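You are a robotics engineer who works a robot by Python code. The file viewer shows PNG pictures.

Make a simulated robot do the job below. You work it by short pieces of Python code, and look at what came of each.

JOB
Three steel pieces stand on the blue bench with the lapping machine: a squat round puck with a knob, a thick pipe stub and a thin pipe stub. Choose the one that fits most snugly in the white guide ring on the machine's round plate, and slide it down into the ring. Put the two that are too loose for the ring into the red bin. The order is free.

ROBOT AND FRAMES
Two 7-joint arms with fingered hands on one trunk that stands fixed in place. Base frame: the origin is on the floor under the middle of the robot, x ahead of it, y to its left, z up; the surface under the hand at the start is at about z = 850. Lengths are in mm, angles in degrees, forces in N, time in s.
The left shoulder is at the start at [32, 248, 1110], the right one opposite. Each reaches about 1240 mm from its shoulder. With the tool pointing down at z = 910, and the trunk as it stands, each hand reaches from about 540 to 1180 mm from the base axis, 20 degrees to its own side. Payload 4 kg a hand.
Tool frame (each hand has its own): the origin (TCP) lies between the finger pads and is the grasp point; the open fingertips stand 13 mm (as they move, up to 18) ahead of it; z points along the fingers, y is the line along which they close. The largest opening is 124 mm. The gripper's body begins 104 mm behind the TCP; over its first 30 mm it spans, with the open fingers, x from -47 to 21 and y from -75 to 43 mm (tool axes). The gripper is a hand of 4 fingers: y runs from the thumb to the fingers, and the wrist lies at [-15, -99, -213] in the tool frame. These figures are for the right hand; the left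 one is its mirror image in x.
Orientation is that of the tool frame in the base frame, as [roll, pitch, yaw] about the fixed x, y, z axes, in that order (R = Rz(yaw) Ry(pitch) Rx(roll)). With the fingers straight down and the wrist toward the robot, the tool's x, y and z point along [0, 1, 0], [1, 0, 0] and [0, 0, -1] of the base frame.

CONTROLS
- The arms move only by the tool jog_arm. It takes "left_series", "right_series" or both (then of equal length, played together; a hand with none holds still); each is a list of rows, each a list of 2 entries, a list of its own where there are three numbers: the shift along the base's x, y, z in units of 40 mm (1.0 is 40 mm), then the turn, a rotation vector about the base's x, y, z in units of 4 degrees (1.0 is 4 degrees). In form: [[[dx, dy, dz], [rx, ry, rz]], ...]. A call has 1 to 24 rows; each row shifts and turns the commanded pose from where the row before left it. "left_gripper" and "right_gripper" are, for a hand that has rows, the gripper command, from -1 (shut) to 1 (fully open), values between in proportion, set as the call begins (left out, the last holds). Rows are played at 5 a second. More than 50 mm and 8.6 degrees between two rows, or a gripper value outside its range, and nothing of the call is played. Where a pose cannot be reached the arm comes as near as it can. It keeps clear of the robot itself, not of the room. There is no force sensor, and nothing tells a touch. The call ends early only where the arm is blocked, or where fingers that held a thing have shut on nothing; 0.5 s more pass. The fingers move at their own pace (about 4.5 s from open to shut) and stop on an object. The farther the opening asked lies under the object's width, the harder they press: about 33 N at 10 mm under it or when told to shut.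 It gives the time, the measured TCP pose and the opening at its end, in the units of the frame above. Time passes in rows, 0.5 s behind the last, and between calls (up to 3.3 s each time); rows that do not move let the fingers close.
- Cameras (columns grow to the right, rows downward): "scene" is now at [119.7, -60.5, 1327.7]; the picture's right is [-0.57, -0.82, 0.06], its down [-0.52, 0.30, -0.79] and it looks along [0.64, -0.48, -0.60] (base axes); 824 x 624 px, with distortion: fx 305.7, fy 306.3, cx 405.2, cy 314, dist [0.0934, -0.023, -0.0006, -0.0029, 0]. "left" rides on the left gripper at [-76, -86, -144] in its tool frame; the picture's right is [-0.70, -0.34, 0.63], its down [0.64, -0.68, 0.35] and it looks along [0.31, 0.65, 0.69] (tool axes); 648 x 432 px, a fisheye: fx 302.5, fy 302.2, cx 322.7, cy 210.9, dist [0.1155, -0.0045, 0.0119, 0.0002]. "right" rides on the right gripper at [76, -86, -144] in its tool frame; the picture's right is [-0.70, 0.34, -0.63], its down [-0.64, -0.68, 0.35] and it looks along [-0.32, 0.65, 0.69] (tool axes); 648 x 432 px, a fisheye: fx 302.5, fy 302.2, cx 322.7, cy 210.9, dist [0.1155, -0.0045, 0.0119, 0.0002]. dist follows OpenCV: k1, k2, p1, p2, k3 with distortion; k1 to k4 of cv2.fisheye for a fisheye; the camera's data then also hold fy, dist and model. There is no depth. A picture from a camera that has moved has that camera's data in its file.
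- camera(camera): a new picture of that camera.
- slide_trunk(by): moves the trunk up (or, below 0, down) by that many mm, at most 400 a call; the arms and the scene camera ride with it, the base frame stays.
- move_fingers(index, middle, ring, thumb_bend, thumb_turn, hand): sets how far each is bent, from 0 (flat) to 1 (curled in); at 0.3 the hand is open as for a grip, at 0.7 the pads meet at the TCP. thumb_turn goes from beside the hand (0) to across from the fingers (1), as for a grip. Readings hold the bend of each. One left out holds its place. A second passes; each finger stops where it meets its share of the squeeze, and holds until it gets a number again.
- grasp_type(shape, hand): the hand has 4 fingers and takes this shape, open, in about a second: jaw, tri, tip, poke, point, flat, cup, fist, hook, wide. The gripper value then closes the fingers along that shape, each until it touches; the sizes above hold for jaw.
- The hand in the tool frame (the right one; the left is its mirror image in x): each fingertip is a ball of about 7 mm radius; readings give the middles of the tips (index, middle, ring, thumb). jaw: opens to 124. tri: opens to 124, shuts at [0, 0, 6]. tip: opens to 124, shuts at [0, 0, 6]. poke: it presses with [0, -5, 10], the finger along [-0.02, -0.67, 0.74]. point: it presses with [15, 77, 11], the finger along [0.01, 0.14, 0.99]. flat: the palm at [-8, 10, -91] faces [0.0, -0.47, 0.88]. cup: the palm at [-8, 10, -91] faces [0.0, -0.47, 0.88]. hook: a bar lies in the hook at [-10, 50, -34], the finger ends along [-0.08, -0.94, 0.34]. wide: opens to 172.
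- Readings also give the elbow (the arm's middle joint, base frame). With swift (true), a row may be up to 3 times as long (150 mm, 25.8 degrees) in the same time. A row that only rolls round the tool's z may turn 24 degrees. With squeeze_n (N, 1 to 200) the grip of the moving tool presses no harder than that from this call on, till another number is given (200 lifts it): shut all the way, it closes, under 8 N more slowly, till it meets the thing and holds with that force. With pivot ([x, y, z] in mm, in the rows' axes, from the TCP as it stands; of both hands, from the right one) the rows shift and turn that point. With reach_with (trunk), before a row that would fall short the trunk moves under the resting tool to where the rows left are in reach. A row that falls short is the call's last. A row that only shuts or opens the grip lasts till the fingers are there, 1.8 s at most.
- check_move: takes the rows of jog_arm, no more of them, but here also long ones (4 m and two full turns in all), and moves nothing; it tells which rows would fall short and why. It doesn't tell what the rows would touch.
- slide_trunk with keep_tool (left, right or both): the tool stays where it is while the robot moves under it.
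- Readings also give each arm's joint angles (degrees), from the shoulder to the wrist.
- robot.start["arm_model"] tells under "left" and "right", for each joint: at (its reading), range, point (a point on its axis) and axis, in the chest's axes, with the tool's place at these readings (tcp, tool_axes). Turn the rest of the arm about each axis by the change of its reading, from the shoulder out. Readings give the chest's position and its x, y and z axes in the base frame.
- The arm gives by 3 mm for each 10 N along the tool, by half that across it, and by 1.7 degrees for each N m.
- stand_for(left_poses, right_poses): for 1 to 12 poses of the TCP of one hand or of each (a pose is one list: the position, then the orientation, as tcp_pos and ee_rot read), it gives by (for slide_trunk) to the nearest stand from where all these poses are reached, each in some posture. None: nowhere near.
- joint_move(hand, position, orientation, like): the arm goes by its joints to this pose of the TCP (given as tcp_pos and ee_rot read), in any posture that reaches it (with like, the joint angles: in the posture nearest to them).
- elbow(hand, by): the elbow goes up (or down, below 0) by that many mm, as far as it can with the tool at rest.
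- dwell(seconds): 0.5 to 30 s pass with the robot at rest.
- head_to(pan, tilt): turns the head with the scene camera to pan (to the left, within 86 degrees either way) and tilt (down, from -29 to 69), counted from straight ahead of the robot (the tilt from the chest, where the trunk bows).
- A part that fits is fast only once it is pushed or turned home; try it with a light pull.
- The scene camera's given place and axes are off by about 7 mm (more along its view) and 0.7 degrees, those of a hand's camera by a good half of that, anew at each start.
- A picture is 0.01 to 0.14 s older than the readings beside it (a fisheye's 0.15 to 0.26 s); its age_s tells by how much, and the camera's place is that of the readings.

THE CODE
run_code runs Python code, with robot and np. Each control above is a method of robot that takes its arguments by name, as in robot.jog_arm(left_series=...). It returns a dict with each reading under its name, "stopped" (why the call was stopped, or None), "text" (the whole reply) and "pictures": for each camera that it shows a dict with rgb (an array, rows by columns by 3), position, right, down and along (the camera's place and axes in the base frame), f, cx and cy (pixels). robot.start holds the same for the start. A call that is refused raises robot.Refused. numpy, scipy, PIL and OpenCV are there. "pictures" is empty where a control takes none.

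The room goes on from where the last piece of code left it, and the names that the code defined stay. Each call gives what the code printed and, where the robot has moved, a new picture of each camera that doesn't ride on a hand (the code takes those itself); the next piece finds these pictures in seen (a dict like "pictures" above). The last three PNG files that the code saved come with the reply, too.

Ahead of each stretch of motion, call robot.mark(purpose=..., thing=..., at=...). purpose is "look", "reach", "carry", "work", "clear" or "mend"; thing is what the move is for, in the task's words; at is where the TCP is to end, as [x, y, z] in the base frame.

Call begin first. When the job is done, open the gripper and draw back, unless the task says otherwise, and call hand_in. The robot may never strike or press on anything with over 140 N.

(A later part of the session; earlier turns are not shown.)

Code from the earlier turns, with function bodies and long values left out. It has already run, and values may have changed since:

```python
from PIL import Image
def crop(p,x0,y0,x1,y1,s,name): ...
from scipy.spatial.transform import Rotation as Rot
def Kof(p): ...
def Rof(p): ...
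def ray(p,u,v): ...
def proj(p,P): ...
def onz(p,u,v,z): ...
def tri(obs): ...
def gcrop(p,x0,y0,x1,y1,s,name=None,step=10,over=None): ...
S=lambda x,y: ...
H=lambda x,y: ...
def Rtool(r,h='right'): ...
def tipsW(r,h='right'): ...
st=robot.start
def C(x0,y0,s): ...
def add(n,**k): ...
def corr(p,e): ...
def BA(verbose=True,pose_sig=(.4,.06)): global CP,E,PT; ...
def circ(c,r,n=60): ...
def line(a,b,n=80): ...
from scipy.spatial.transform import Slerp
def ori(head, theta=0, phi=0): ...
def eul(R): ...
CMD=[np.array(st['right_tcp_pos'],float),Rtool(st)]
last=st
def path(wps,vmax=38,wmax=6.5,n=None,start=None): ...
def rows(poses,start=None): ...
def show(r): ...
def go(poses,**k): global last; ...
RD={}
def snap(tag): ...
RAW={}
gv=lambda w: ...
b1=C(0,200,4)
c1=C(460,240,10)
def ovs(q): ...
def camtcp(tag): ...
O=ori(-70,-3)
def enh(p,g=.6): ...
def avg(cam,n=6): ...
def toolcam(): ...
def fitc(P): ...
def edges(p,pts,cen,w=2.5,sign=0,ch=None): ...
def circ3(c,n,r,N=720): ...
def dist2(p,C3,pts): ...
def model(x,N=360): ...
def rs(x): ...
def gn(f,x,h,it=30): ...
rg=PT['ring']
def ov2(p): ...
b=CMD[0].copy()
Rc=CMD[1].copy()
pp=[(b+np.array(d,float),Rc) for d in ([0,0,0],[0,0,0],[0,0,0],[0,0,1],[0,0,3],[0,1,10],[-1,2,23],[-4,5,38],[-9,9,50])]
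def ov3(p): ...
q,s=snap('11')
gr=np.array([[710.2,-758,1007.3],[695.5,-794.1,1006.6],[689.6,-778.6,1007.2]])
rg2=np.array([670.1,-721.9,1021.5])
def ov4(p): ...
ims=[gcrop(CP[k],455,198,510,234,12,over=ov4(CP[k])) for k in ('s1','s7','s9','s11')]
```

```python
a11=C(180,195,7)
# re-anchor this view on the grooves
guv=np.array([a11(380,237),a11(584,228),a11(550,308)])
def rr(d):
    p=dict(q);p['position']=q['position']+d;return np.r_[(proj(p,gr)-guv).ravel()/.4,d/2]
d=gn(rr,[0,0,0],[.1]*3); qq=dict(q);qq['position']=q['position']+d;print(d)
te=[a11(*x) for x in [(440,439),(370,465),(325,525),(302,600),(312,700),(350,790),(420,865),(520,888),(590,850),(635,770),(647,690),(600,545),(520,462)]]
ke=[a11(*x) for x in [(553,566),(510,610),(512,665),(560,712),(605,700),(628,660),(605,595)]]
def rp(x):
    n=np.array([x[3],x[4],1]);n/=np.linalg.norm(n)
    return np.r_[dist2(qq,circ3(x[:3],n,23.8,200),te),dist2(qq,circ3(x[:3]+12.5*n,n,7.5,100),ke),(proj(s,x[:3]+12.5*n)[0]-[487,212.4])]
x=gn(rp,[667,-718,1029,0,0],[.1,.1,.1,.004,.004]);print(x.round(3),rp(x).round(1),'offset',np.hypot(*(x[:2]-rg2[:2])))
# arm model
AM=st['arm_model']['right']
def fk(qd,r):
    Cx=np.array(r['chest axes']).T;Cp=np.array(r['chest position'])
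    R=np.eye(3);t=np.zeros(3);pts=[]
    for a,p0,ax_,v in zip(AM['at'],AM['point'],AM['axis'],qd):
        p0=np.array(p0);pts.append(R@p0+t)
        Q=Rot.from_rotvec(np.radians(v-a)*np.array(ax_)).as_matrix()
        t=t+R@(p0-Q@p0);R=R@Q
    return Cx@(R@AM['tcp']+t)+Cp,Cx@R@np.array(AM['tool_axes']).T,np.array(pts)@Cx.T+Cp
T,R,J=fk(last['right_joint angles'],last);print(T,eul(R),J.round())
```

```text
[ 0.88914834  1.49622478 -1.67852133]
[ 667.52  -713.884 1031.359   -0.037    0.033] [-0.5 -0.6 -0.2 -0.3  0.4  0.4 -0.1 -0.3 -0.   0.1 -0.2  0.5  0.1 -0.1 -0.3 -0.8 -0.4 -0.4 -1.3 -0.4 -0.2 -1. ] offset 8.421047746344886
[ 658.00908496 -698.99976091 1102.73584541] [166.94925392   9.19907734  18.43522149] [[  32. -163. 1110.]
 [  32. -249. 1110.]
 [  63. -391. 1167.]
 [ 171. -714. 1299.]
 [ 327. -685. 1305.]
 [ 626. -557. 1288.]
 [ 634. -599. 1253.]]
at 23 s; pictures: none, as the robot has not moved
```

```python
G=np.array([-.5,0,5.7])
def gp(P,R): return (np.array(P,float)-R@G,R)
def seg(a,b,r,n=5): return [(p,r) for p in np.linspace(np.array(a,float),np.array(b,float),n)]
def hand(w):
    y=w/2+7;o={}
    f=[]
    for x0,x1,x2,dz in ((8,10,12,0),(-9,-10,-11,0),(-25,-29,-34,-5)):
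        f+=seg([x0,y,5+dz],[x1,y*.6+32,-38+dz],7.5)+seg([x1,y*.6+32,-38+dz],[x2,22,-85],11)
    o['fing']=f; o['thumb']=seg([0,-y-1,6.5],[3,-y*.6-25,-50],9)+seg([3,-y*.6-25,-50],[5,-28,-105],16)
    o['palm']=seg([5,18,-90],[0,-35,-130],19)+seg([-28,18,-90],[-28,-35,-130],19)
    o['flange']=seg([-15,-55,-155],[-15,-75,-181],36,3); o['wrist']=[(np.array([-15,-99,-213.]),45)]
    o['cam']=[(np.array([78.5,-91,-149.5]),20)]+seg([70,-90,-152],[10,-70,-175],18)
    return o
def dbox(P,lo,hi):
    d=np.maximum(np.array(lo)-P,P-np.array(hi));return np.linalg.norm(np.maximum(d,0),axis=1)+np.minimum(d.max(1),0)
def dcyl(P,c,r,z1):
    a=np.hypot(P[:,0]-c[0],P[:,1]-c[1])-r;b=P[:,2]-z1;return np.hypot(np.maximum(a,0),np.maximum(b,0))+np.minimum(np.maximum(a,b),0)
BIN=dict(c=np.mean([PT[k] for k in('b1','b2','b3','b4')],0));u_=PT['b1']+PT['b2']-PT['b3']-PT['b4'];BIN['a']=np.degrees(np.arctan2(u_[1],u_[0]));BIN['L']=79;BIN['W']=53.5;print(BIN)
def Rb(): return Rot.from_euler('z',BIN['a'],degrees=True).as_matrix()
def binpt(u,v,z): return Rb()@[u,v,0]+[*BIN['c'][:2],z]
def dbin(P):
    Q=(P-[*BIN['c'][:2],0])@Rb();L,W,zt=BIN['L'],BIN['W'],BIN['c'][2]
    return np.min([dbox(Q,[-L,-W,800],[-L+3,W,zt]),dbox(Q,[L-3,-W,800],[L,W,zt]),dbox(Q,[-L,-W,800],[L,-W+3,zt]),dbox(Q,[-L,W-3,800],[L,W,zt])],0)
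OB={'shelf':lambda P:dbox(P,[1002,-712,1146],[1250,600,2000]),'bottle':lambda P:np.minimum(dcyl(P,[829.5,-464],34,995),dcyl(P,[829.5,-464],19,1021)),
'machine':lambda P:np.minimum(dbox(P,[540,-965,800],[960,-583,984]),dcyl(P,[718,-783],152,1008)),'ring':lambda P:np.minimum(dcyl(P,[670,-721],39,1043),dbox(P,[630,-690,900],[662,-605,1026])),
'toggle':lambda P:dbox(P,[510,-641,898],[542,-628,928]),'gauge':lambda P:dcyl(P,[588,-284],32,952),'pump':lambda P:dbox(P,[520,-172,800],[810,-135,1065]),'bin':dbin,
'thick':lambda P:dcyl(P,PT['thick'],20,931)}
def clear(poses,w,held=None,lim=60,skip=()):
    best={}
    pp=[];prev=poses[0]
    for p in poses:
        sl=Slerp([0,1],Rot.from_matrix([prev[1],p[1]]))
        pp+=[(prev[0]+(p[0]-prev[0])*a,sl(a).as_matrix()) for a in(1/3,2/3,1)];prev=p
    hm=hand(w)
    if held is not None: hm['held']=[(p,0) for p in held]
    for i,(T,R) in enumerate(pp):
        for k,v in hm.items():
            P=np.array([a for a,_ in v])@R.T+T;r=np.array([b for _,b in v])
            for o,f in OB.items():
                if o in skip: continue
                d=(f(P)-r).min()
                if d<best.get((k,o),(lim,))[0]: best[k,o]=(round(float(d)),i//3)
    return dict(sorted(best.items(),key=lambda a:a[1]))
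def stubpts(top,r,T,R): return (np.vstack([circ(top-np.array([0,0,h]),r,16) for h in (0,20,40,60,80)])-T)@R
Og=ori(-68,0,35); th=PT['thin'].copy(); gpt=th-[0,0,20]
app=[gp([560,-640,1078],ori(-68,5,14)),gp([478,-598,1020],ori(-68,0,32)),gp(gpt+[-26,-10,60],Og),gp(gpt+[-13,-5,26],Og),gp(gpt,Og)]
pp=path(app,vmax=28);print(len(pp),clear(pp,48))
held=stubpts(th,15,*app[-1])
def pit(a,R,h=10): return Rot.from_rotvec(np.radians(a)*np.array([np.sin(np.radians(h)),-np.cos(np.radians(h)),0])).as_matrix()@R
Ob=ori(-66,0,35)
car=[gp(gpt+[-4,8,40],Og),gp([540,-490,990],Og),gp([700,-380,1010],pit(8,Ob)),gp([850,-360,1010],pit(18,Ob)),gp([985,-385,995],pit(24,Ob))]
p2=path(car,start=app[-1]);print(len(p2),clear(p2,18,held))
ins=[gp(binpt(-58,0,980),pit(24,Ob)),gp(binpt(-20,0,945),pit(12,Ob)),gp(binpt(10,0,917),Ob)]
p3=path(ins,start=car[-1]);print(len(p3),clear(p3,18,held))
print(robot.check_move(right_series=rows(app+car+ins))['text'])
print(robot.stand_for(right_poses=[[*p,*eul(R)] for p,R in [app[-1],ins[-1],gp(PT['thick']-[0,0,20],ori(-20,0,35))]])['text'])
```

```text
{'c': array([1111.91928576, -361.20632659,  909.30586814]), 'a': np.float64(24.457802528156986), 'L': 79, 'W': 53.5}
15 {('fing', 'toggle'): (4, 14), ('fing', 'machine'): (15, 14), ('thumb', 'ring'): (31, 0), ('fing', 'ring'): (40, 2), ('thumb', 'machine'): (53, 14)}
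19 {('fing', 'bottle'): (13, 14), ('palm', 'bottle'): (13, 16), ('fing', 'toggle'): (20, 0), ('fing', 'machine'): (22, 2), ('held', 'machine'): (28, 0), ('held', 'bin'): (36, 18), ('held', 'toggle'): (37, 0), ('flange', 'bottle'): (37, 18), ('thumb', 'machine'): (43, 0), ('held', 'bottle'): (55, 13), ('thumb', 'toggle'): (60, 0)}
8 {('held', 'bin'): (18, 2), ('fing', 'bin'): (19, 7), ('cam', 'shelf'): (21, 4), ('thumb', 'bin'): (25, 7), ('wrist', 'shelf'): (30, 7), ('palm', 'bottle'): (36, 0), ('flange', 'bottle'): (37, 0), ('flange', 'shelf'): (51, 7), ('fing', 'bottle'): (52, 0), ('palm', 'bin'): (52, 7), ('wrist', 'bottle'): (55, 2)}
every row is in reach
right fingertips at the last pose, as now bent (base frame): [[1139.0, -381.0, 924.0], [1126.0, -386.0, 915.0], [1111.0, -394.0, 909.0], [1108.0, -324.0, 918.0]]
by: -200.0
at 23 s; pictures: scene
```

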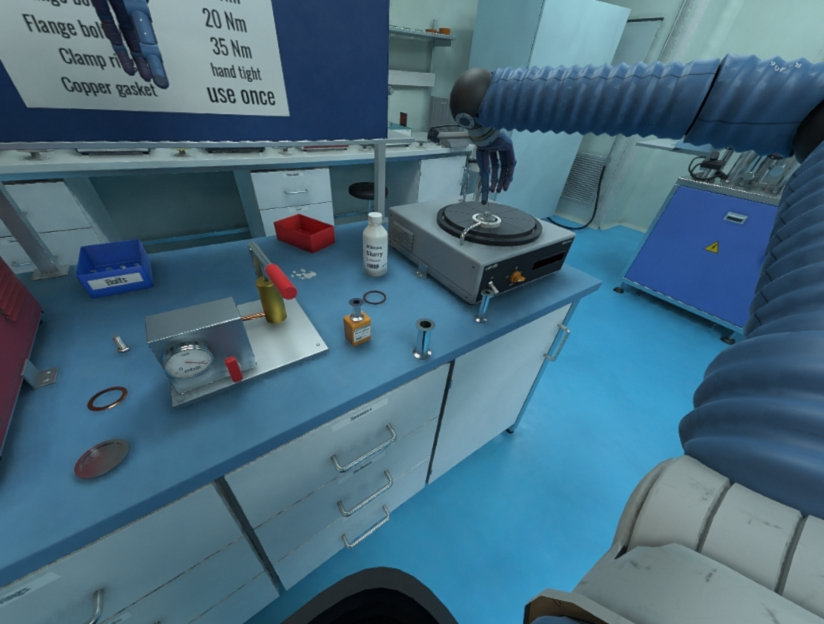

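```python
print('toggle tip',tri([(CP['r1'],*b1(392,537)),(CP['r2'],*H(207,700)),(CP['s1'],*c1(366,521))]),'base',tri([(CP['r1'],*b1(309,410)),(CP['r2'],*H(140,595)),(CP['s1'],*c1(315,445))]))
def dcap(P,a,b,r):
    a=np.array(a,float);b=np.array(b,float);t=np.clip((P-a)@(b-a)/((b-a)@(b-a)),0,1);return np.linalg.norm(P-a-t[:,None]*(b-a),axis=1)-r
OB['toggle']=lambda P:dcap(P,[514,-634,905],[540,-634,922],7)
for h in (-68,-80,-90,-100):
    a=[gp(gpt,ori(h,0,35))]
    print(h,clear(a,44),robot.check_move(right_series=rows(app[:2]+a))['text'].split('\n')[0])
tk=PT['thick']-[0,0,20]
for h in (-130,-110,-10,0,10,20,35):
    p_,R=gp(tk,ori(h,0,35))
    print(h,robot.stand_for(right_poses=[[*p_,*eul(R)]])['text'],robot.check_move(right_series=rows([gp([700,-380,1050],Ob),(p_,R)]))['text'].split('right fingertips')[0])
```

```text
Traceback (most recent call last):
  File "code31", line 2, in <module>
    print('toggle tip',tri([(CP['r1'],*b1(392,537)),(CP['r2'],*H(207,700)),(CP['s1'],*c1(366,521))]),'base',tri([(CP['r1'],*b1(309,410)),(CP['r2'],*H(140,595)),(CP['s1'],*c1(315,445))]))
                                                     ~~^^^^^^
KeyError: 'r2'
at 23 s; pictures: none, as the robot has not moved
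```

```python
r2=corr(RAW['r2'][1],E['right'])
print('toggle tip',tri([(CP['r1'],*b1(392,537)),(r2,*H(207,700)),(CP['s1'],*c1(366,521))]),'base',tri([(CP['r1'],*b1(309,410)),(r2,*H(140,595)),(CP['s1'],*c1(315,445))]))
def dcap(P,a,b,r):
    a=np.array(a,float);b=np.array(b,float);t=np.clip((P-a)@(b-a)/((b-a)@(b-a)),0,1);return np.linalg.norm(P-a-t[:,None]*(b-a),axis=1)-r
OB['toggle']=lambda P:dcap(P,[514,-634,905],[540,-634,922],7)
for h in (-68,-80,-90,-100):
    a=[gp(gpt,ori(h,0,35))]
    print(h,clear(a,44),robot.check_move(right_series=rows(app[:2]+a))['text'].split('\n')[0])
tk=PT['thick']-[0,0,20]
for h in (-130,-110,-10,0,10,20,35):
    p_,R=gp(tk,ori(h,0,35))
    print(h,robot.stand_for(right_poses=[[*p_,*eul(R)]])['text'],robot.check_move(right_series=rows([gp([700,-380,1050],Ob),(p_,R)]))['text'].split('right fingertips')[0])
```

```text
toggle tip (array([ 513.7, -635. ,  904.3]), [0.4, 0.4, 0.1]) base (array([ 534.7, -635.1,  915.1]), [1.2, 1.0, 0.2])
-68 {('fing', 'toggle'): (11, 0), ('fing', 'machine'): (15, 0), ('thumb', 'machine'): (51, 0)} every row is in reach
-80 {('fing', 'toggle'): (15, 0), ('fing', 'machine'): (21, 0), ('thumb', 'machine'): (47, 0)} every row is in reach
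-90 {('fing', 'toggle'): (15, 0), ('fing', 'machine'): (26, 0), ('thumb', 'machine'): (43, 0)} every row is in reach
-100 {('fing', 'toggle'): (16, 0), ('fing', 'machine'): (31, 0), ('thumb', 'machine'): (39, 0)} every row is in reach
-130 by: -200.0 right hand would fall short: row 2 (row 2: joint 6, 7 at its end (1 is at the shoulder); short by 133.0 mm and 33.0 degrees; another posture of the arm reaches the last pose; with reach_with the robot looks for a place from which the rows are in reach)

-110 by: 100.0 right hand would fall short: row 2 (row 2: joint 1, 4, 6, 7 at its end (1 is at the shoulder); short by 91.0 mm and 16.0 degrees; the last pose is in reach with the trunk moved by 100.0 mm; with reach_with the robot looks for a place from which the rows are in reach)

-10 by: 0.0 every row is in reach

0 by: 0.0 every row is in reach

10 by: 0.0 every row is in reach

20 by: 0.0 every row is in reach

35 by: 0.0 every row is in reach
at 23 s; pictures: scene
```

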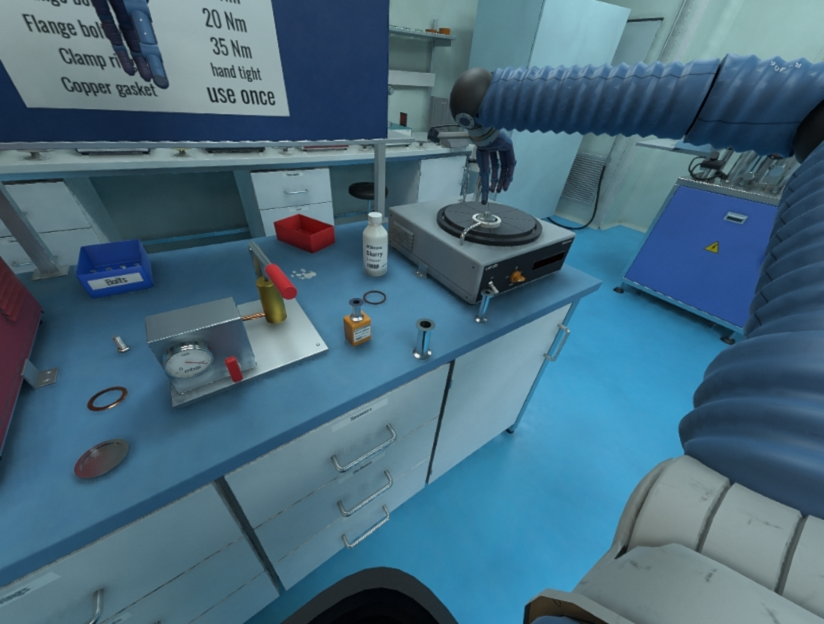

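```python
CMD[0]=CMD[0]+[0,2,1.5]
Og=ori(-82,0,35)
robot.mark(purpose='reach',thing='thin pipe stub',at=gp(gpt,Og)[0].round().tolist())
app=[gp([560,-640,1075],ori(-74,5,14)),gp([478,-596,1015],ori(-81,0,32)),gp(gpt+[-26,-4,46],Og)]
pp=path(app,vmax=30);print(len(pp),clear(pp,48))
r=go(pp,right_gripper=gv(45))
q,s=snap('12'); show(RD['12']); print(camtcp('12'))
def ov5(p,t=None,r=15): 
    t=th if t is None else t
    return [(proj(p,circ(t,r)),(255,0,0)),(proj(p,circ(t-[0,0,78],r)),(255,255,0))]
gcrop(q,180,190,380,360,6,'a.png',over=ov5(q)); gcrop(s,420,180,640,340,5,'b.png',over=ov5(s))
crop(q,0,0,648,432,2,'c.png')
```

```text
12 {('thumb', 'ring'): (34, 0), ('fing', 'ring'): (41, 2), ('fing', 'machine'): (47, 10), ('fing', 'toggle'): (52, 11)}
stopped None
time_s 25.8
right_tcp_pos [470.6, -583.1, 962.2]
right_ee_rot [179.9, -34.7, 7.9]
right_grip_width 45.9
right_bend [0.55, 0.55, 0.55, 0.55, 1.0]
right_fingertips [[8.2, 29.7, 4.6], [-8.9, 29.7, 4.6], [-26.6, 30.8, 0.1], [-0.4, -30.6, 6.8]]
right_joint angles [-17.2, 61.3, 43.0, 143.7, 36.0, -103.9, 110.0]
right_elbow [-35.2, -715.8, 891.6]
chest position [-4.1, -4.8, 1112.7]
cmd [ 471.2 -583.1  961.7] [180. -35.   8.]
stopped None
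time_s 25.8
right_tcp_pos [470.6, -583.1, 962.2]
right_ee_rot [179.9, -34.7, 7.9]
right_grip_width 45.9
right_bend [0.55, 0.55, 0.55, 0.55, 1.0]
right_fingertips [[8.2, 29.7, 4.6], [-8.9, 29.7, 4.6], [-26.6, 30.8, 0.1], [-0.4, -30.6, 6.8]]
right_joint angles [-17.2, 61.3, 43.0, 143.7, 36.0, -103.9, 110.0]
right_elbow [-35.2, -715.8, 891.6]
chest position [-4.1, -4.8, 1112.7]
[ 469.87829828 -582.3651393   962.969597  ]
at 26 s; pictures: scene, a.png, b.png, c.png
```

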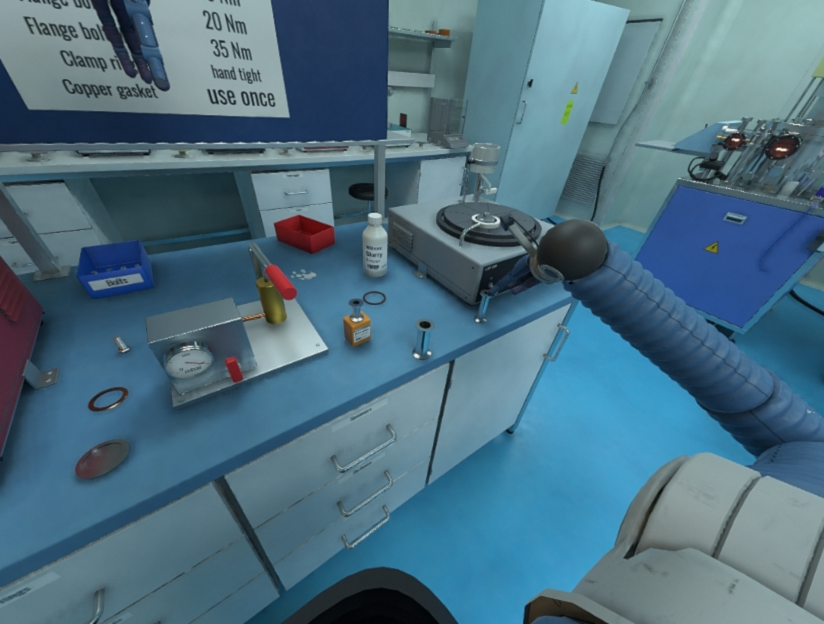

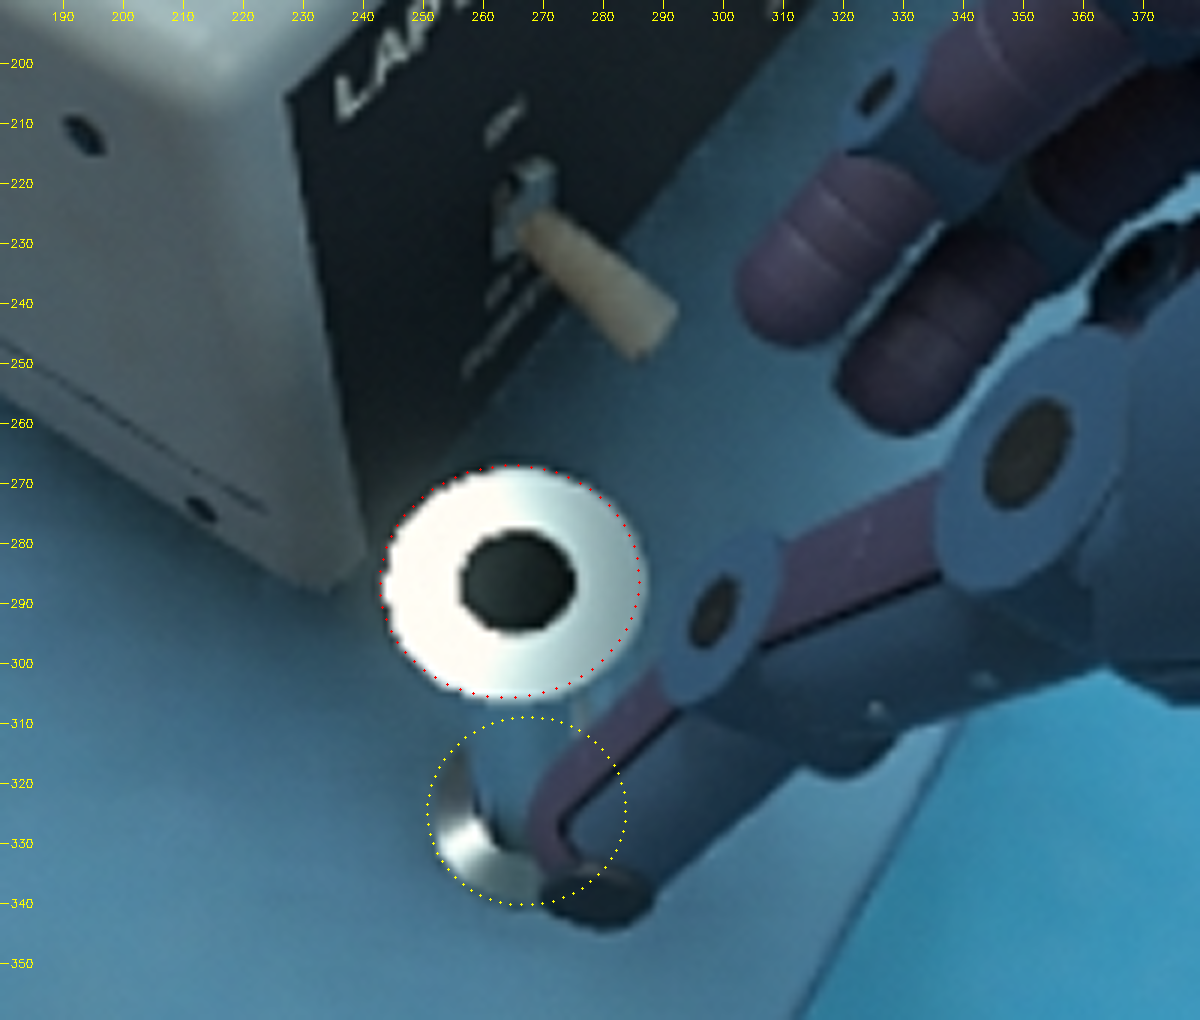

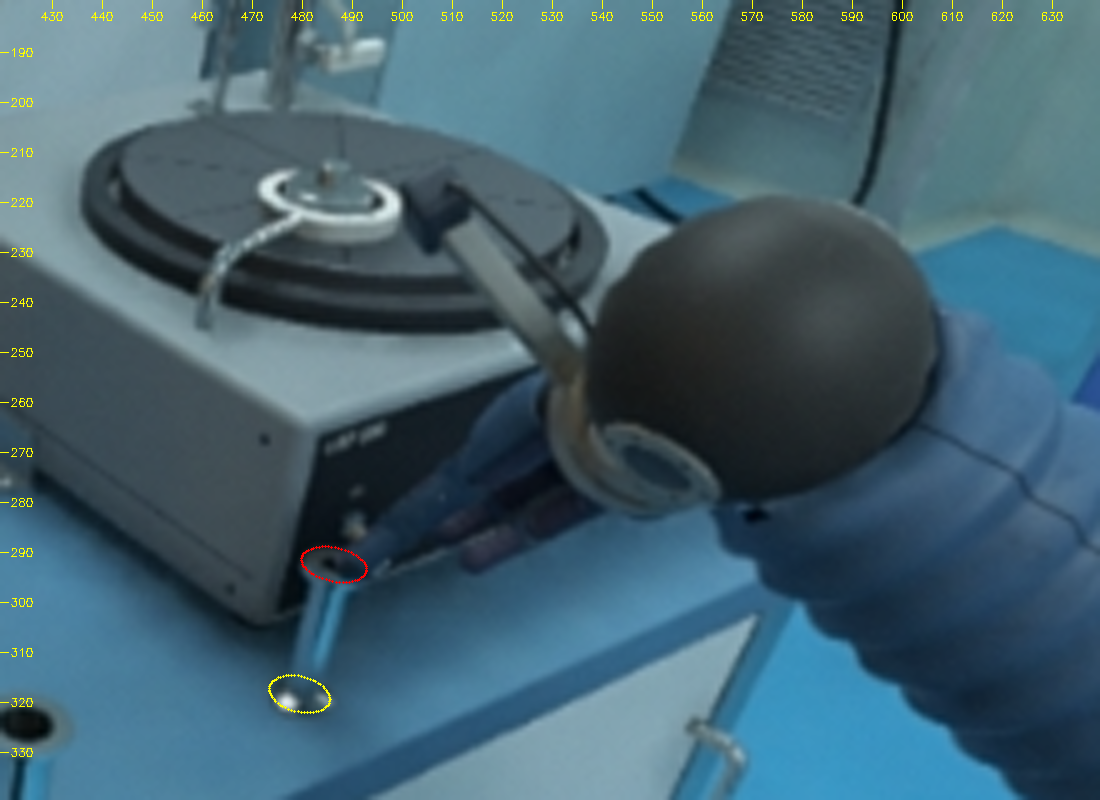

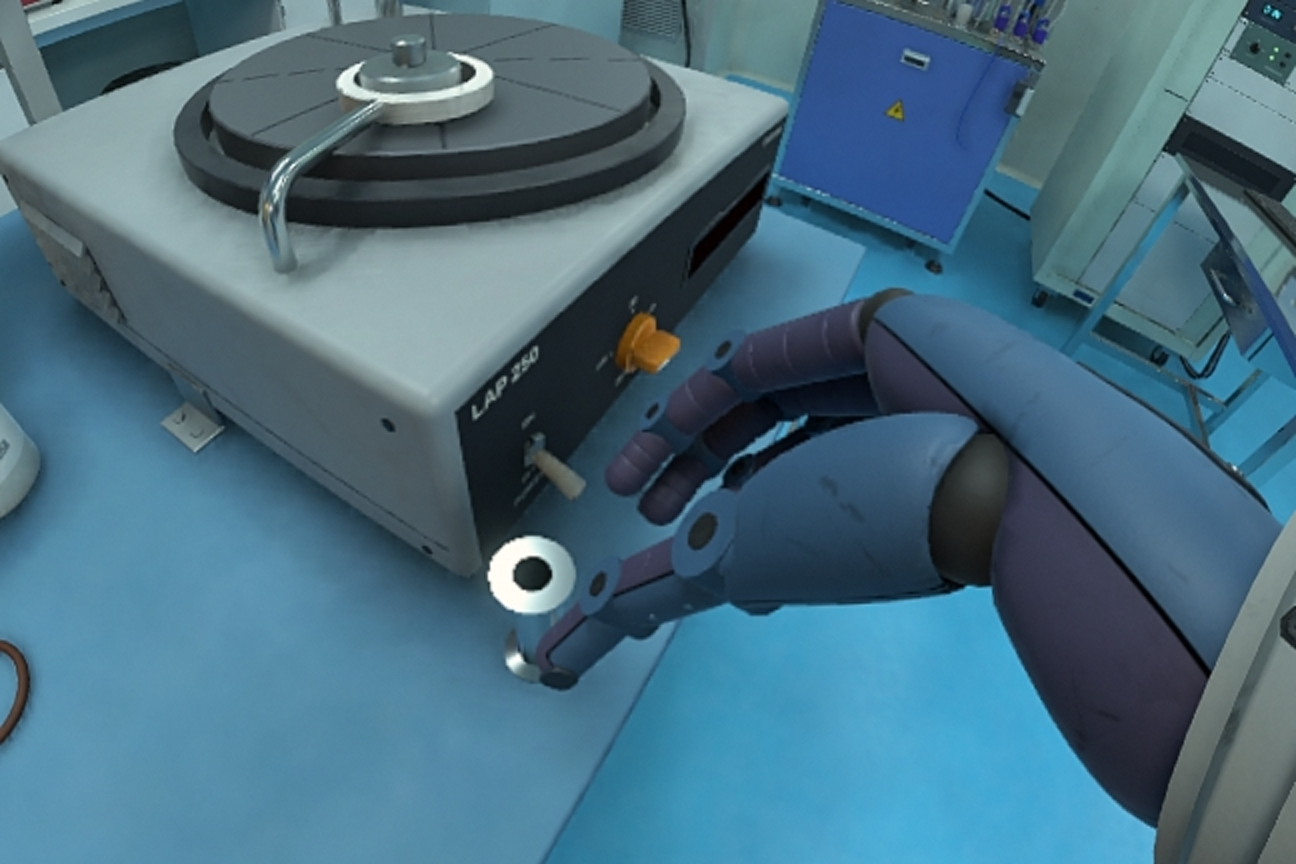

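```python
gpt=th+[-.3,-.3,-20]
pp=path([gp(gpt+[-10,-1.5,20],Og),gp(gpt+[.5,0,-.5],Og)],vmax=22)
ck=robot.check_move(right_series=rows(pp))['text'];print(ck)
r=go(pp)
err=np.array(r['right_tcp_pos'])-gp(gpt,Og)[0];print(err)
if np.abs(err).max()<3:
    r=go([(CMD[0].copy(),Og)]*2,right_gripper=-1,squeeze_n=15)
q,s=snap('13'); show(RD['13']); print(camtcp('13'))
gcrop(enh(q,.8),230,190,400,350,6,'a.png',over=ov5(q)); gcrop(enh(s,.8),450,260,550,340,10,'b.png',over=ov5(s))
```

```text
every row is in reach
right fingertips at the last pose, as now bent (base frame): [[510.0, -608.0, 916.0], [496.0, -610.0, 906.0], [479.0, -613.0, 900.0], [496.0, -548.0, 910.0]]
stopped None
time_s 27.3
right_tcp_pos [495.3, -579.6, 915.9]
right_ee_rot [179.8, -34.6, 7.9]
right_grip_width 45.9
right_bend [0.55, 0.55, 0.55, 0.55, 1.0]
right_fingertips [[8.2, 29.7, 4.6], [-8.9, 29.7, 4.6], [-26.6, 30.8, 0.1], [-0.4, -30.6, 6.8]]
right_joint angles [-17.8, 61.6, 35.5, 141.5, 30.5, -99.2, 113.2]
right_elbow [-34.4, -714.0, 887.6]
chest position [-3.9, -4.7, 1112.5]
cmd [ 497.4 -579.4  915.2] [180. -35.   8.]
[-1.63874005 -0.20487864  0.22673744]
stopped None
time_s 28.8
right_tcp_pos [495.3, -579.7, 916.1]
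right_ee_rot [179.8, -34.6, 7.9]
right_grip_width 25.7
right_bend [0.6, 0.61, 0.65, 0.62, 1.0]
right_fingertips [[8.0, 21.2, 4.8], [-9.0, 20.8, 4.1], [-26.1, 15.9, 0.4], [-0.7, -17.2, 7.9]]
right_joint angles [-17.8, 61.6, 35.5, 141.5, 30.5, -99.2, 113.2]
right_elbow [-34.4, -714.0, 887.6]
chest position [-3.9, -4.8, 1112.5]
cmd [ 497.4 -579.4  915.2] [180. -35.   8.]
stopped None
time_s 28.8
right_tcp_pos [495.3, -579.7, 916.1]
right_ee_rot [179.8, -34.6, 7.9]
right_grip_width 25.7
right_bend [0.6, 0.61, 0.65, 0.62, 1.0]
right_fingertips [[8.0, 21.2, 4.8], [-9.0, 20.8, 4.1], [-26.1, 15.9, 0.4], [-0.7, -17.2, 7.9]]
right_joint angles [-17.8, 61.6, 35.5, 141.5, 30.5, -99.2, 113.2]
right_elbow [-34.4, -714.0, 887.6]
chest position [-3.9, -4.8, 1112.5]
[ 495.54871719 -580.26421033  917.06006271]
at 29 s; pictures: scene, a.png, b.png
```

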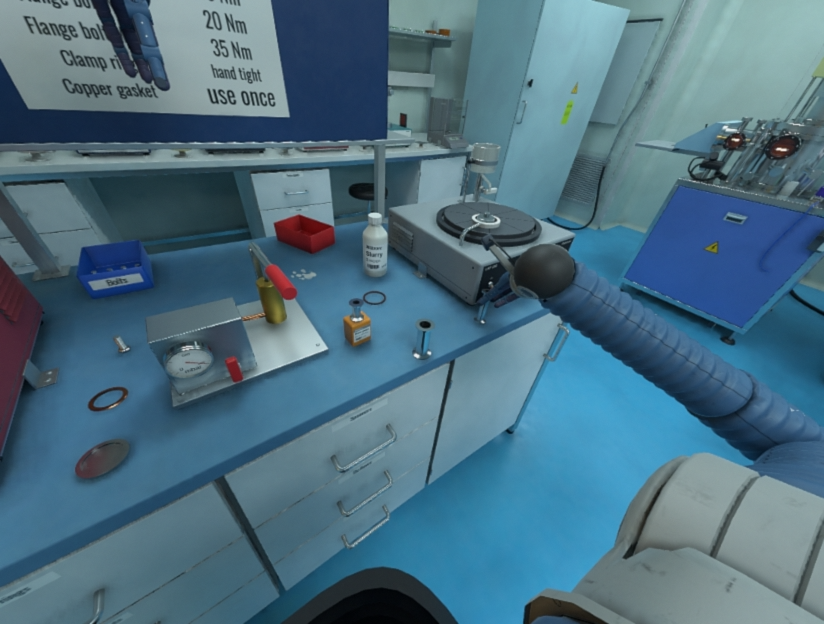

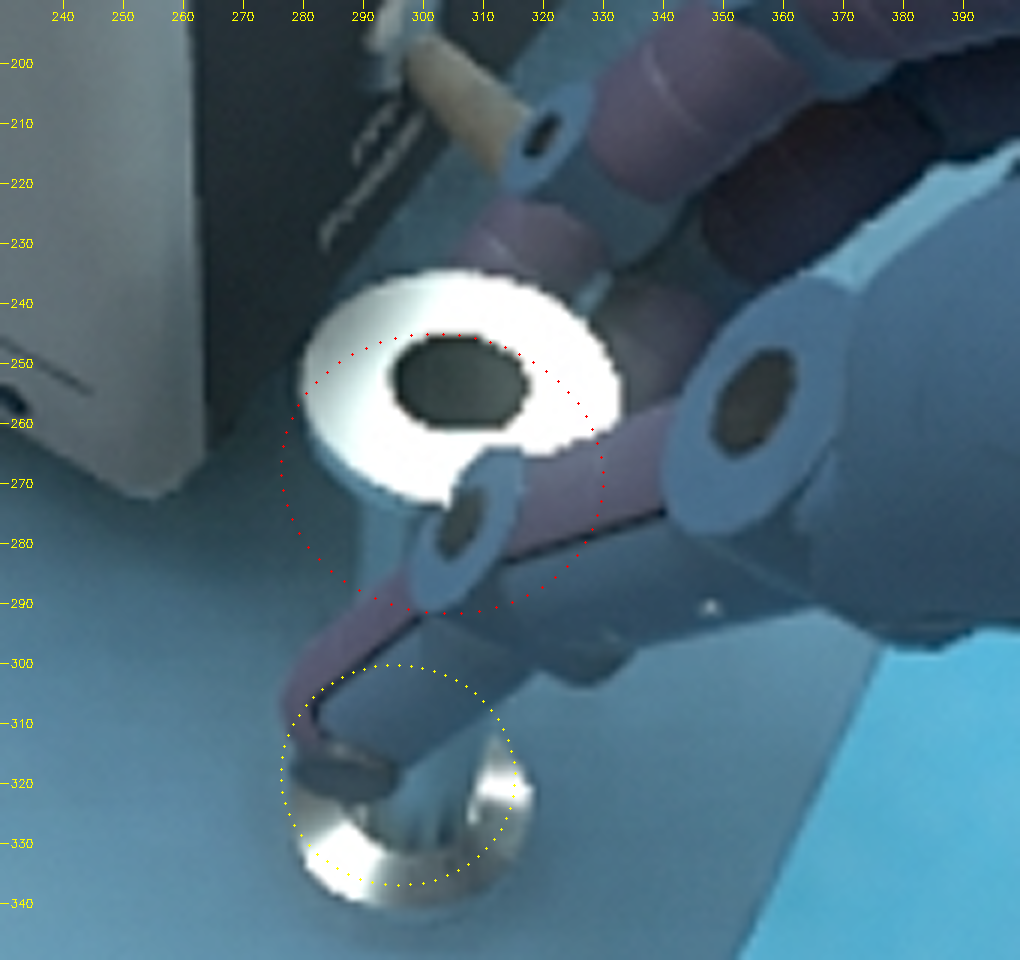

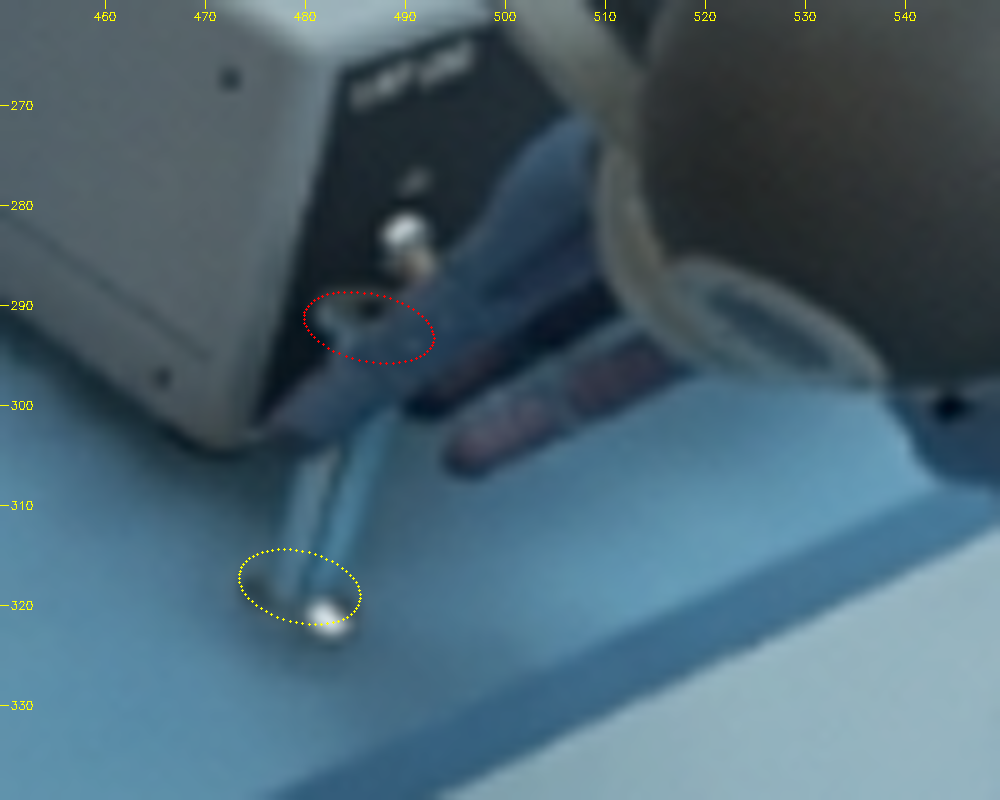

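```python
def fitstub(q,tops,bots,r,x0,s=None,sobs=None,L=78,bore=None):
    def f(x):
        n=np.array([x[3],x[4],1]);n/=np.linalg.norm(n)
        o=[dist2(q,circ3(x[:3],n,r,200),tops)]
        if len(bots): o.append(dist2(q,circ3(x[:3]-L*n,n,r,200),bots))
        if s is not None:
            for h,uv in sobs: o.append(proj(s,x[:3]-h*n)[0]-uv)
        if bore is not None: o.append(2*(proj(q,x[:3])[0]-bore))
        return np.concatenate(o)
    x=gn(f,x0,[.1,.1,.1,.004,.004]); n=np.array([x[3],x[4],1]);n/=np.linalg.norm(n)
    print('top',x[:3].round(1),'n',n.round(3),'tilt',np.degrees(np.arccos(n[2])).round(1),'res',np.abs(f(x)).max().round(1))
    return x[:3],n
a13=C(230,190,6);b13=C(450,260,10)
c,n=fitstub(q,[a13(*x) for x in [(452,270),(350,302),(300,385),(330,450),(410,499),(540,290),(600,340),(621,400)]],[a13(*x) for x in [(296,830),(330,885),(405,910),(490,880),(533,800)]],15,[*th,0,-.1],s,[(0,b13(368,309)),(77,b13(300,602))],bore=a13(461,383))
print([(round(np.linalg.norm(np.cross(t-c,n)),1),round((t-c)@n,1)) for t in tipsW(RD['13'])])
R=Rtool(RD['13']);T=np.array(RD['13']['right_tcp_pos']);print(R.T@(c-T),R.T@n)
```

```text
top [ 502.7 -586.4  932.8] n [ 0.084 -0.146  0.986] tilt 9.7 res 1.7
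[(np.float64(16.3), np.float64(-13.5)), (np.float64(19.7), np.float64(-23.4)), (np.float64(28.9), np.float64(-31.8)), (np.float64(20.9), np.float64(-27.3))]
[ 14.70037316   7.71557985 -10.06294951] [ 0.61138769  0.15918466 -0.77515504]
at 29 s; pictures: none, as the robot has not moved
```

```python
robot.mark(purpose='carry',thing='thin pipe stub to the red bin',at=[1117,-359,918])
b=CMD[0].copy()
r=go([(b+[0,0,5],Og),(b+[0,1,14],Og),(b+[0,3,24],Og)])
q,s=snap('14'); show(RD['14'])
Image.fromarray(np.hstack([gcrop(enh(x,.8),250,200,370,350,5) for x in (CP['r13'],q)])).save('a.png')
gcrop(enh(s,.8),450,260,550,340,10,'b.png')
```

```text
stopped None
time_s 29.9
right_tcp_pos [495.7, -577.3, 939.3]
right_ee_rot [179.8, -34.6, 7.9]
right_grip_width 25.1
right_bend [0.6, 0.61, 0.65, 0.63, 1.0]
right_fingertips [[7.3, 22.1, 5.1], [-9.5, 20.5, 5.4], [-26.1, 15.9, 0.4], [0.3, -17.0, 8.2]]
right_joint angles [-16.2, 63.3, 36.6, 141.9, 33.3, -101.4, 113.6]
right_elbow [-21.4, -721.5, 899.1]
chest position [-3.7, -4.8, 1112.8]
cmd [ 497.4 -576.4  939.2] [180. -35.   8.]
stopped None
time_s 29.9
right_tcp_pos [495.7, -577.3, 939.3]
right_ee_rot [179.8, -34.6, 7.9]
right_grip_width 25.1
right_bend [0.6, 0.61, 0.65, 0.63, 1.0]
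right_fingertips [[7.3, 22.1, 5.1], [-9.5, 20.5, 5.4], [-26.1, 15.9, 0.4], [0.3, -17.0, 8.2]]
right_joint angles [-16.2, 63.3, 36.6, 141.9, 33.3, -101.4, 113.6]
right_elbow [-21.4, -721.5, 899.1]
chest position [-3.7, -4.8, 1112.8]
at 30 s; pictures: scene, a.png, b.png
```

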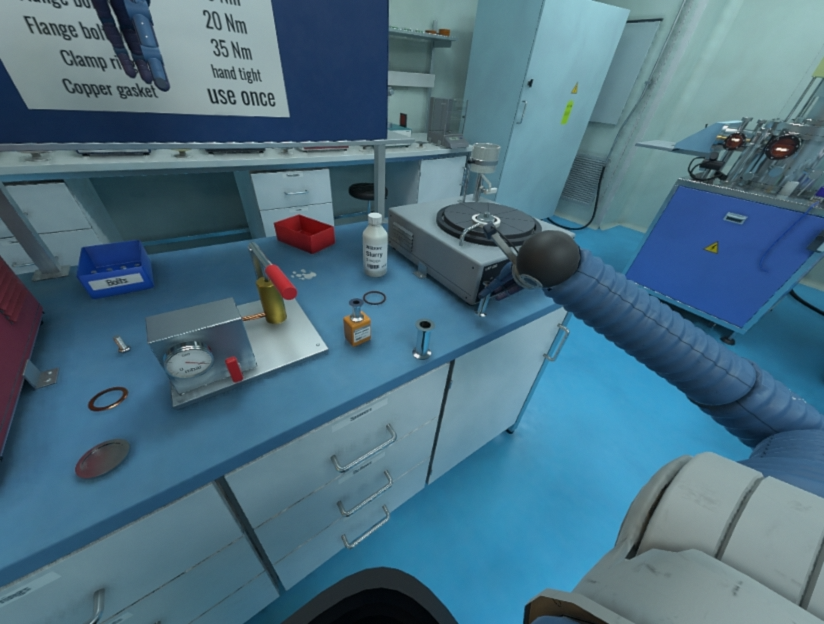

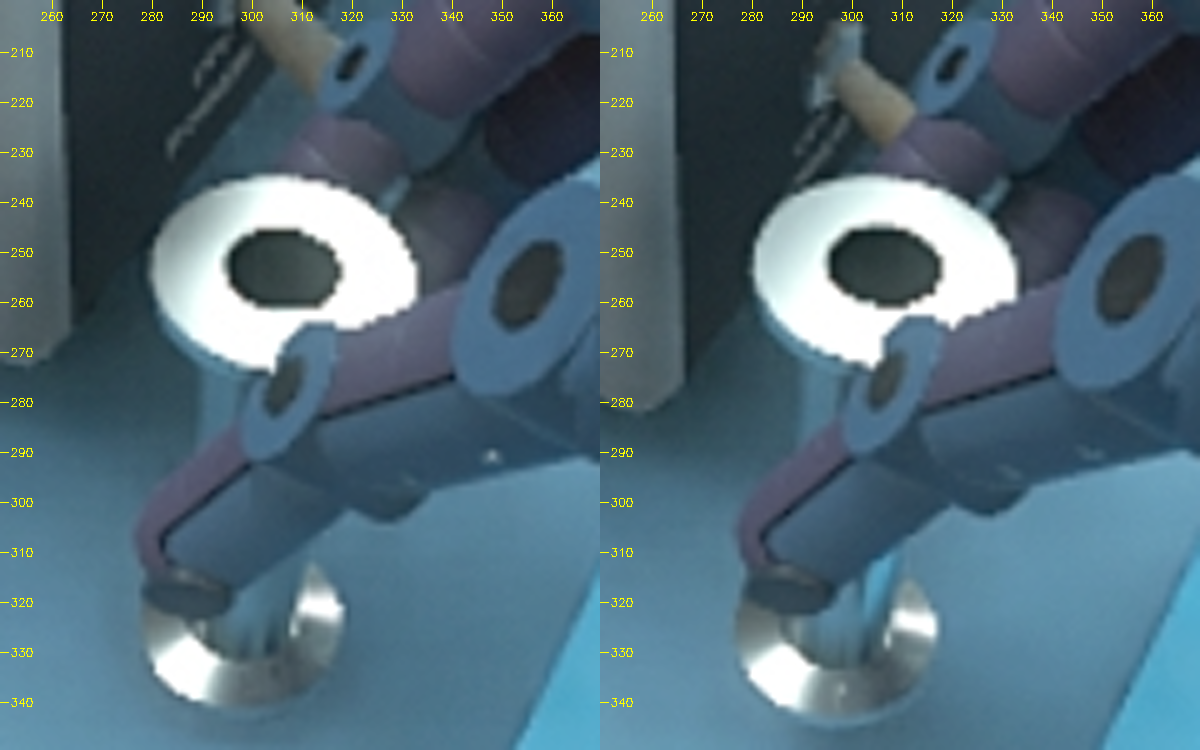

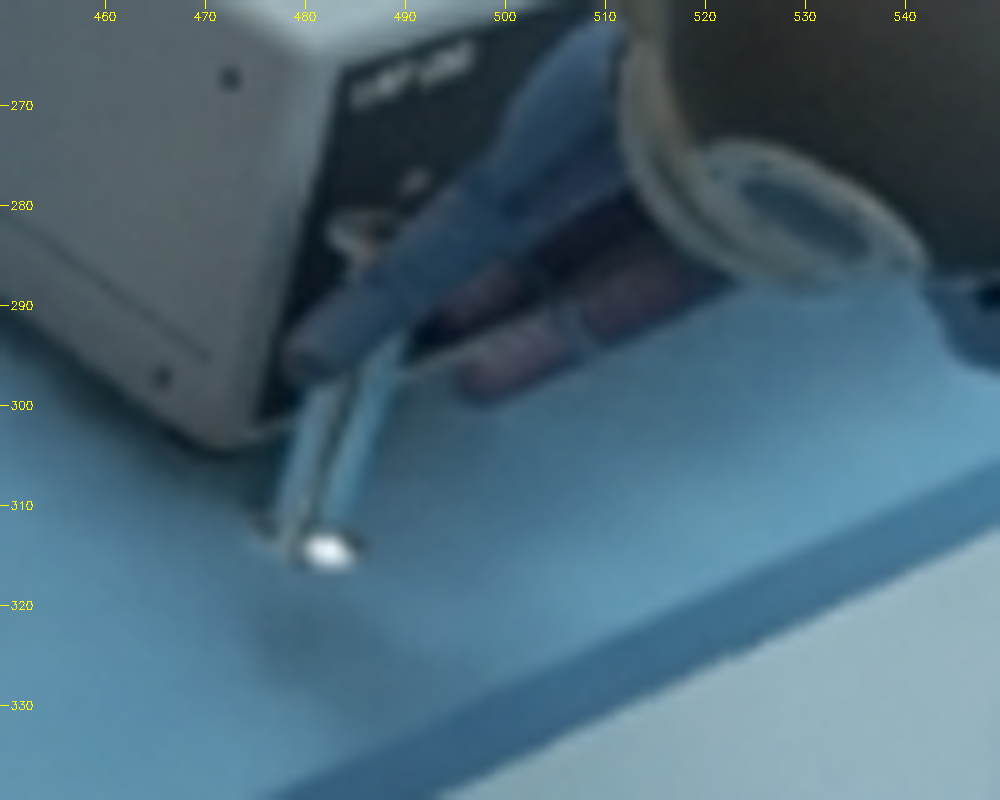

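```python
ct=np.array([14.5,8,-10.]); nt=np.array([.605,.175,-.777]);nt/=np.linalg.norm(nt)
def heldpts(ct,nt,r): return np.vstack([circ3(ct-h*nt,nt,r,16) for h in (0,20,40,60,80)])
def upright(nt,head): return ori(head,np.degrees(np.arcsin(nt[1])),np.degrees(np.arctan2(nt[0],-nt[2])))
held=heldpts(ct,nt,15); Ob=upright(nt,-62);print(Ob@nt)
car=[gp([512,-535,985],ori(-78,2,35)),gp([600,-425,1020],ori(-70,5,36)),gp([740,-345,1030],Ob),gp([880,-330,1020],pit(9,Ob)),gp([985,-362,1000],pit(15,Ob))]
p2=path(car,vmax=40);print(len(p2),clear(p2,25,held))
ins=[gp(binpt(-56,5,982),pit(17,Ob)),gp(binpt(-28,0,945),pit(9,Ob)),gp(binpt(8,0,915),Ob)]
p3=path(ins,start=car[-1],vmax=25);print(len(p3),clear(p3,25,held))
print(robot.check_move(right_series=rows(car+ins))['text'])
print(robot.check_move(right_series=rows(p2))['text'])
```

```text
[-0. -0.  1.]
18 {('held', 'machine'): (20, 0), ('fing', 'machine'): (20, 1), ('held', 'bin'): (39, 17), ('thumb', 'machine'): (45, 0), ('fing', 'toggle'): (46, 0), ('held', 'toggle'): (47, 0), ('fing', 'bottle'): (48, 13), ('palm', 'bottle'): (51, 15)}
9 {('fing', 'bin'): (17, 8), ('thumb', 'bin'): (19, 8), ('held', 'bin'): (24, 3), ('cam', 'shelf'): (45, 5), ('palm', 'bin'): (48, 8), ('palm', 'bottle'): (57, 0)}
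every row is in reach
right fingertips at the last pose, as now bent (base frame): [[1134.0, -374.0, 925.0], [1122.0, -380.0, 914.0], [1105.0, -385.0, 907.0], [1112.0, -342.0, 911.0]]
every row is in reach
right fingertips at the last pose, as now bent (base frame): [[997.0, -379.0, 1013.0], [988.0, -384.0, 999.0], [974.0, -388.0, 988.0], [979.0, -346.0, 995.0]]
at 30 s; pictures: scene
```

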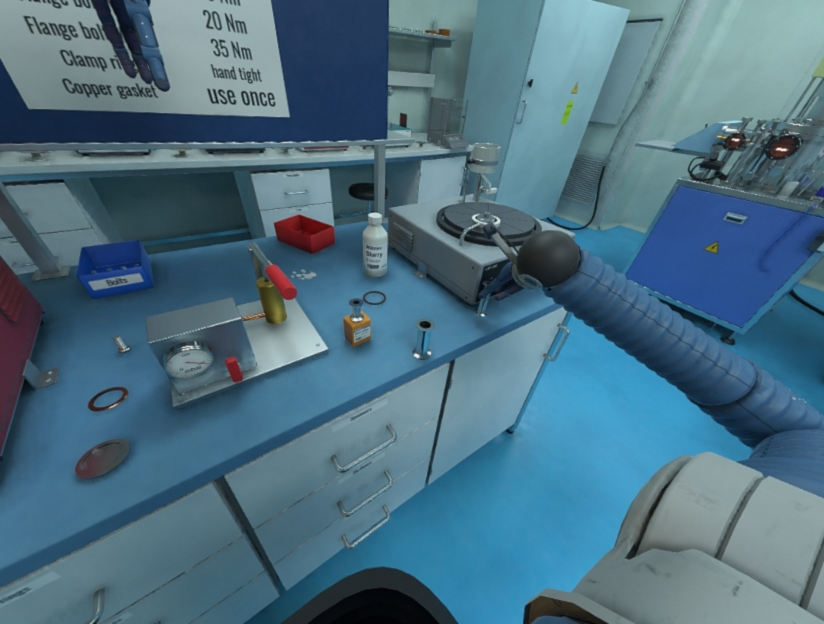

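```python
LIM=np.array(AM['range'])
def jac(qd,r):
    T,R,_=fk(qd,r);J=np.zeros((6,7))
    for i in range(7):
        d=np.array(qd,float);d[i]+=.01;T2,R2,_=fk(d,r);J[:3,i]=(T2-T)/.01;J[3:,i]=np.degrees(Rot.from_matrix(R2@R.T).as_rotvec())/.01*5
    return T,R,J
def sim(q0,poses,r,W=np.ones(7),sub=3):
    qd=np.array(q0,float);out=[]
    for P,Q in poses:
        for _ in range(sub):
            T,R,J=jac(qd,r);e=np.r_[P-T,np.degrees(Rot.from_matrix(Q@R.T).as_rotvec())*5]
            Jw=J*W;qd=np.clip(qd+W*(Jw.T@np.linalg.solve(Jw@Jw.T+.01*np.eye(6),e)),LIM[:,0],LIM[:,1])
        out.append((qd.copy(),fk(qd,r)[2]))
    return out
def pose(r): return (np.array(r['right_tcp_pos']),Rtool(r))
seq=[st,RD['1'],RD['2'],RD['6'],RD['7'],RD['8'],RD['10'],RD['12'],RD['13']]
for a,b in zip(seq[:-1],seq[1:]):
    w=[pose(b)]
    if b is RD['7']: w=[([473,-743,955],O),([482,-741,1035],O),([550,-733,1082],O)]+w
    if b is RD['12']: w=app[:2]+w
    o=sim(a['right_joint angles'],path(w,start=pose(a),vmax=15,wmax=3),a)
    print(o[-1][0].round(),o[-1][1][3].round(),'| real',np.round(b['right_joint angles']),b['right_elbow'])
o=sim(last['right_joint angles'],p2+p3,last)
for i,(qd,J) in enumerate(o): print(i,qd.round(),J[3].round(),J[5].round())
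```

```text
[  -2.   67.   37.  120.   40. -115.   66.] [  35. -736.  926.] | real [ -14.   72.   45.  121.   45. -112.   71.] [7.9, -749.4, 972.2]
[ -18.   67.   39.  120.   39. -104.   73.] [ -15. -737.  933.] | real [ -17.   67.   40.  121.   39. -105.   73.] [-17.0, -733.0, 932.9]
[ -16.   68.   39.  118.   43. -106.   73.] [  -5. -740.  940.] | real [ -16.   68.   40.  119.   43. -106.   73.] [-7.1, -742.6, 943.2]
[-24. 109.  36.  94.  73. -90.  85.] [ 155. -733. 1261.] | real [-23. 109.  36.  95.  73. -91.  85.] [149.1, -734.3, 1259.6]
[-27. 114.  31. 100.  60. -94.  91.] [ 183. -715. 1285.] | real [-26. 114.  30. 101.  60. -94.  91.] [180.5, -718.3, 1288.8]
[-23. 115.  31. 100.  62. -96.  88.] [ 176. -711. 1300.] | real [-23. 114.  32. 101.  61. -98.  88.] [171.4, -715.2, 1301.3]
[ -14.   59.   41.  143.   34. -105.  107.] [ -25. -707.  868.] | real [ -17.   61.   43.  144.   36. -104.  110.] [-35.2, -715.8, 891.6]
[-18.  62.  35. 141.  30. -98. 114.] [ -35. -716.  891.] | real [-18.  62.  36. 142.  30. -99. 113.] [-34.4, -714.0, 887.6]
0 [ -15.   65.   36.  142.   34. -101.  114.] [ -14. -727.  910.] [ 350. -490. 1117.]
1 [ -13.   68.   35.  142.   37. -102.  115.] [   3. -737.  933.] [ 352. -476. 1138.]
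2 [  -9.   73.   31.  143.   40. -102.  119.] [  26. -751.  974.] [ 358. -454. 1156.]
3 [ -5.  81.  24. 143.  43. -99. 126.] [  52. -765. 1043.] [ 373. -427. 1167.]
4 [ -4.  97.  17. 142.  47. -90. 138.] [  78. -763. 1178.] [ 394. -400. 1174.]
5 [-10. 110.  18. 140.  49. -82. 147.] [ 115. -734. 1280.] [ 419. -375. 1178.]
6 [-16. 116.  22. 138.  49. -78. 151.] [ 152. -710. 1321.] [ 444. -354. 1179.]
7 [-21. 121.  26. 135.  49. -75. 153.] [ 188. -684. 1350.] [ 471. -334. 1179.]
8 [-25. 126.  29. 131.  48. -73. 154.] [ 223. -659. 1368.] [ 502. -317. 1178.]
9 [-28. 129.  31. 127.  47. -70. 155.] [ 251. -638. 1377.] [ 534. -305. 1176.]
10 [-32. 132.  32. 123.  46. -68. 156.] [ 276. -622. 1379.] [ 566. -300. 1170.]
11 [-35. 134.  34. 119.  43. -66. 158.] [ 302. -607. 1375.] [ 599. -295. 1160.]
12 [-39. 136.  35. 114.  40. -65. 160.] [ 327. -592. 1367.] [ 633. -291. 1149.]
13 [-42. 138.  36. 110.  38. -63. 162.] [ 351. -578. 1357.] [ 667. -290. 1136.]
14 [-45. 140.  37. 105.  35. -61. 164.] [ 371. -567. 1345.] [ 700. -295. 1124.]
15 [-49. 141.  38.  99.  33. -58. 166.] [ 388. -559. 1330.] [ 733. -307. 1109.]
16 [-51. 141.  38.  95.  31. -56. 167.] [ 398. -555. 1318.] [ 755. -318. 1098.]
17 [-52. 142.  38.  94.  30. -55. 167.] [ 403. -553. 1312.] [ 766. -324. 1093.]
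18 [-52. 142.  38.  92.  30. -54. 167.] [ 407. -550. 1309.] [ 775. -328. 1092.]
19 [-54. 143.  39.  89.  30. -52. 167.] [ 415. -544. 1302.] [ 792. -334. 1088.]
20 [-56. 144.  39.  85.  29. -50. 167.] [ 428. -534. 1291.] [ 815. -340. 1080.]
21 [-58. 145.  40.  81.  29. -49. 168.] [ 440. -524. 1279.] [ 834. -343. 1070.]
22 [-59. 147.  39.  77.  34. -46. 164.] [ 451. -512. 1273.] [ 854. -349. 1066.]
23 [-61. 147.  40.  73.  40. -44. 157.] [ 456. -512. 1258.] [ 871. -370. 1057.]
24 [-64. 147.  41.  67.  48. -44. 148.] [ 463. -511. 1240.] [ 890. -391. 1054.]
25 [-66. 147.  45.  63.  52. -44. 140.] [ 467. -510. 1226.] [ 906. -401. 1060.]
26 [-66. 147.  47.  61.  54. -45. 136.] [ 468. -509. 1227.] [ 915. -404. 1085.]
at 30 s; pictures: none, as the robot has not moved
```

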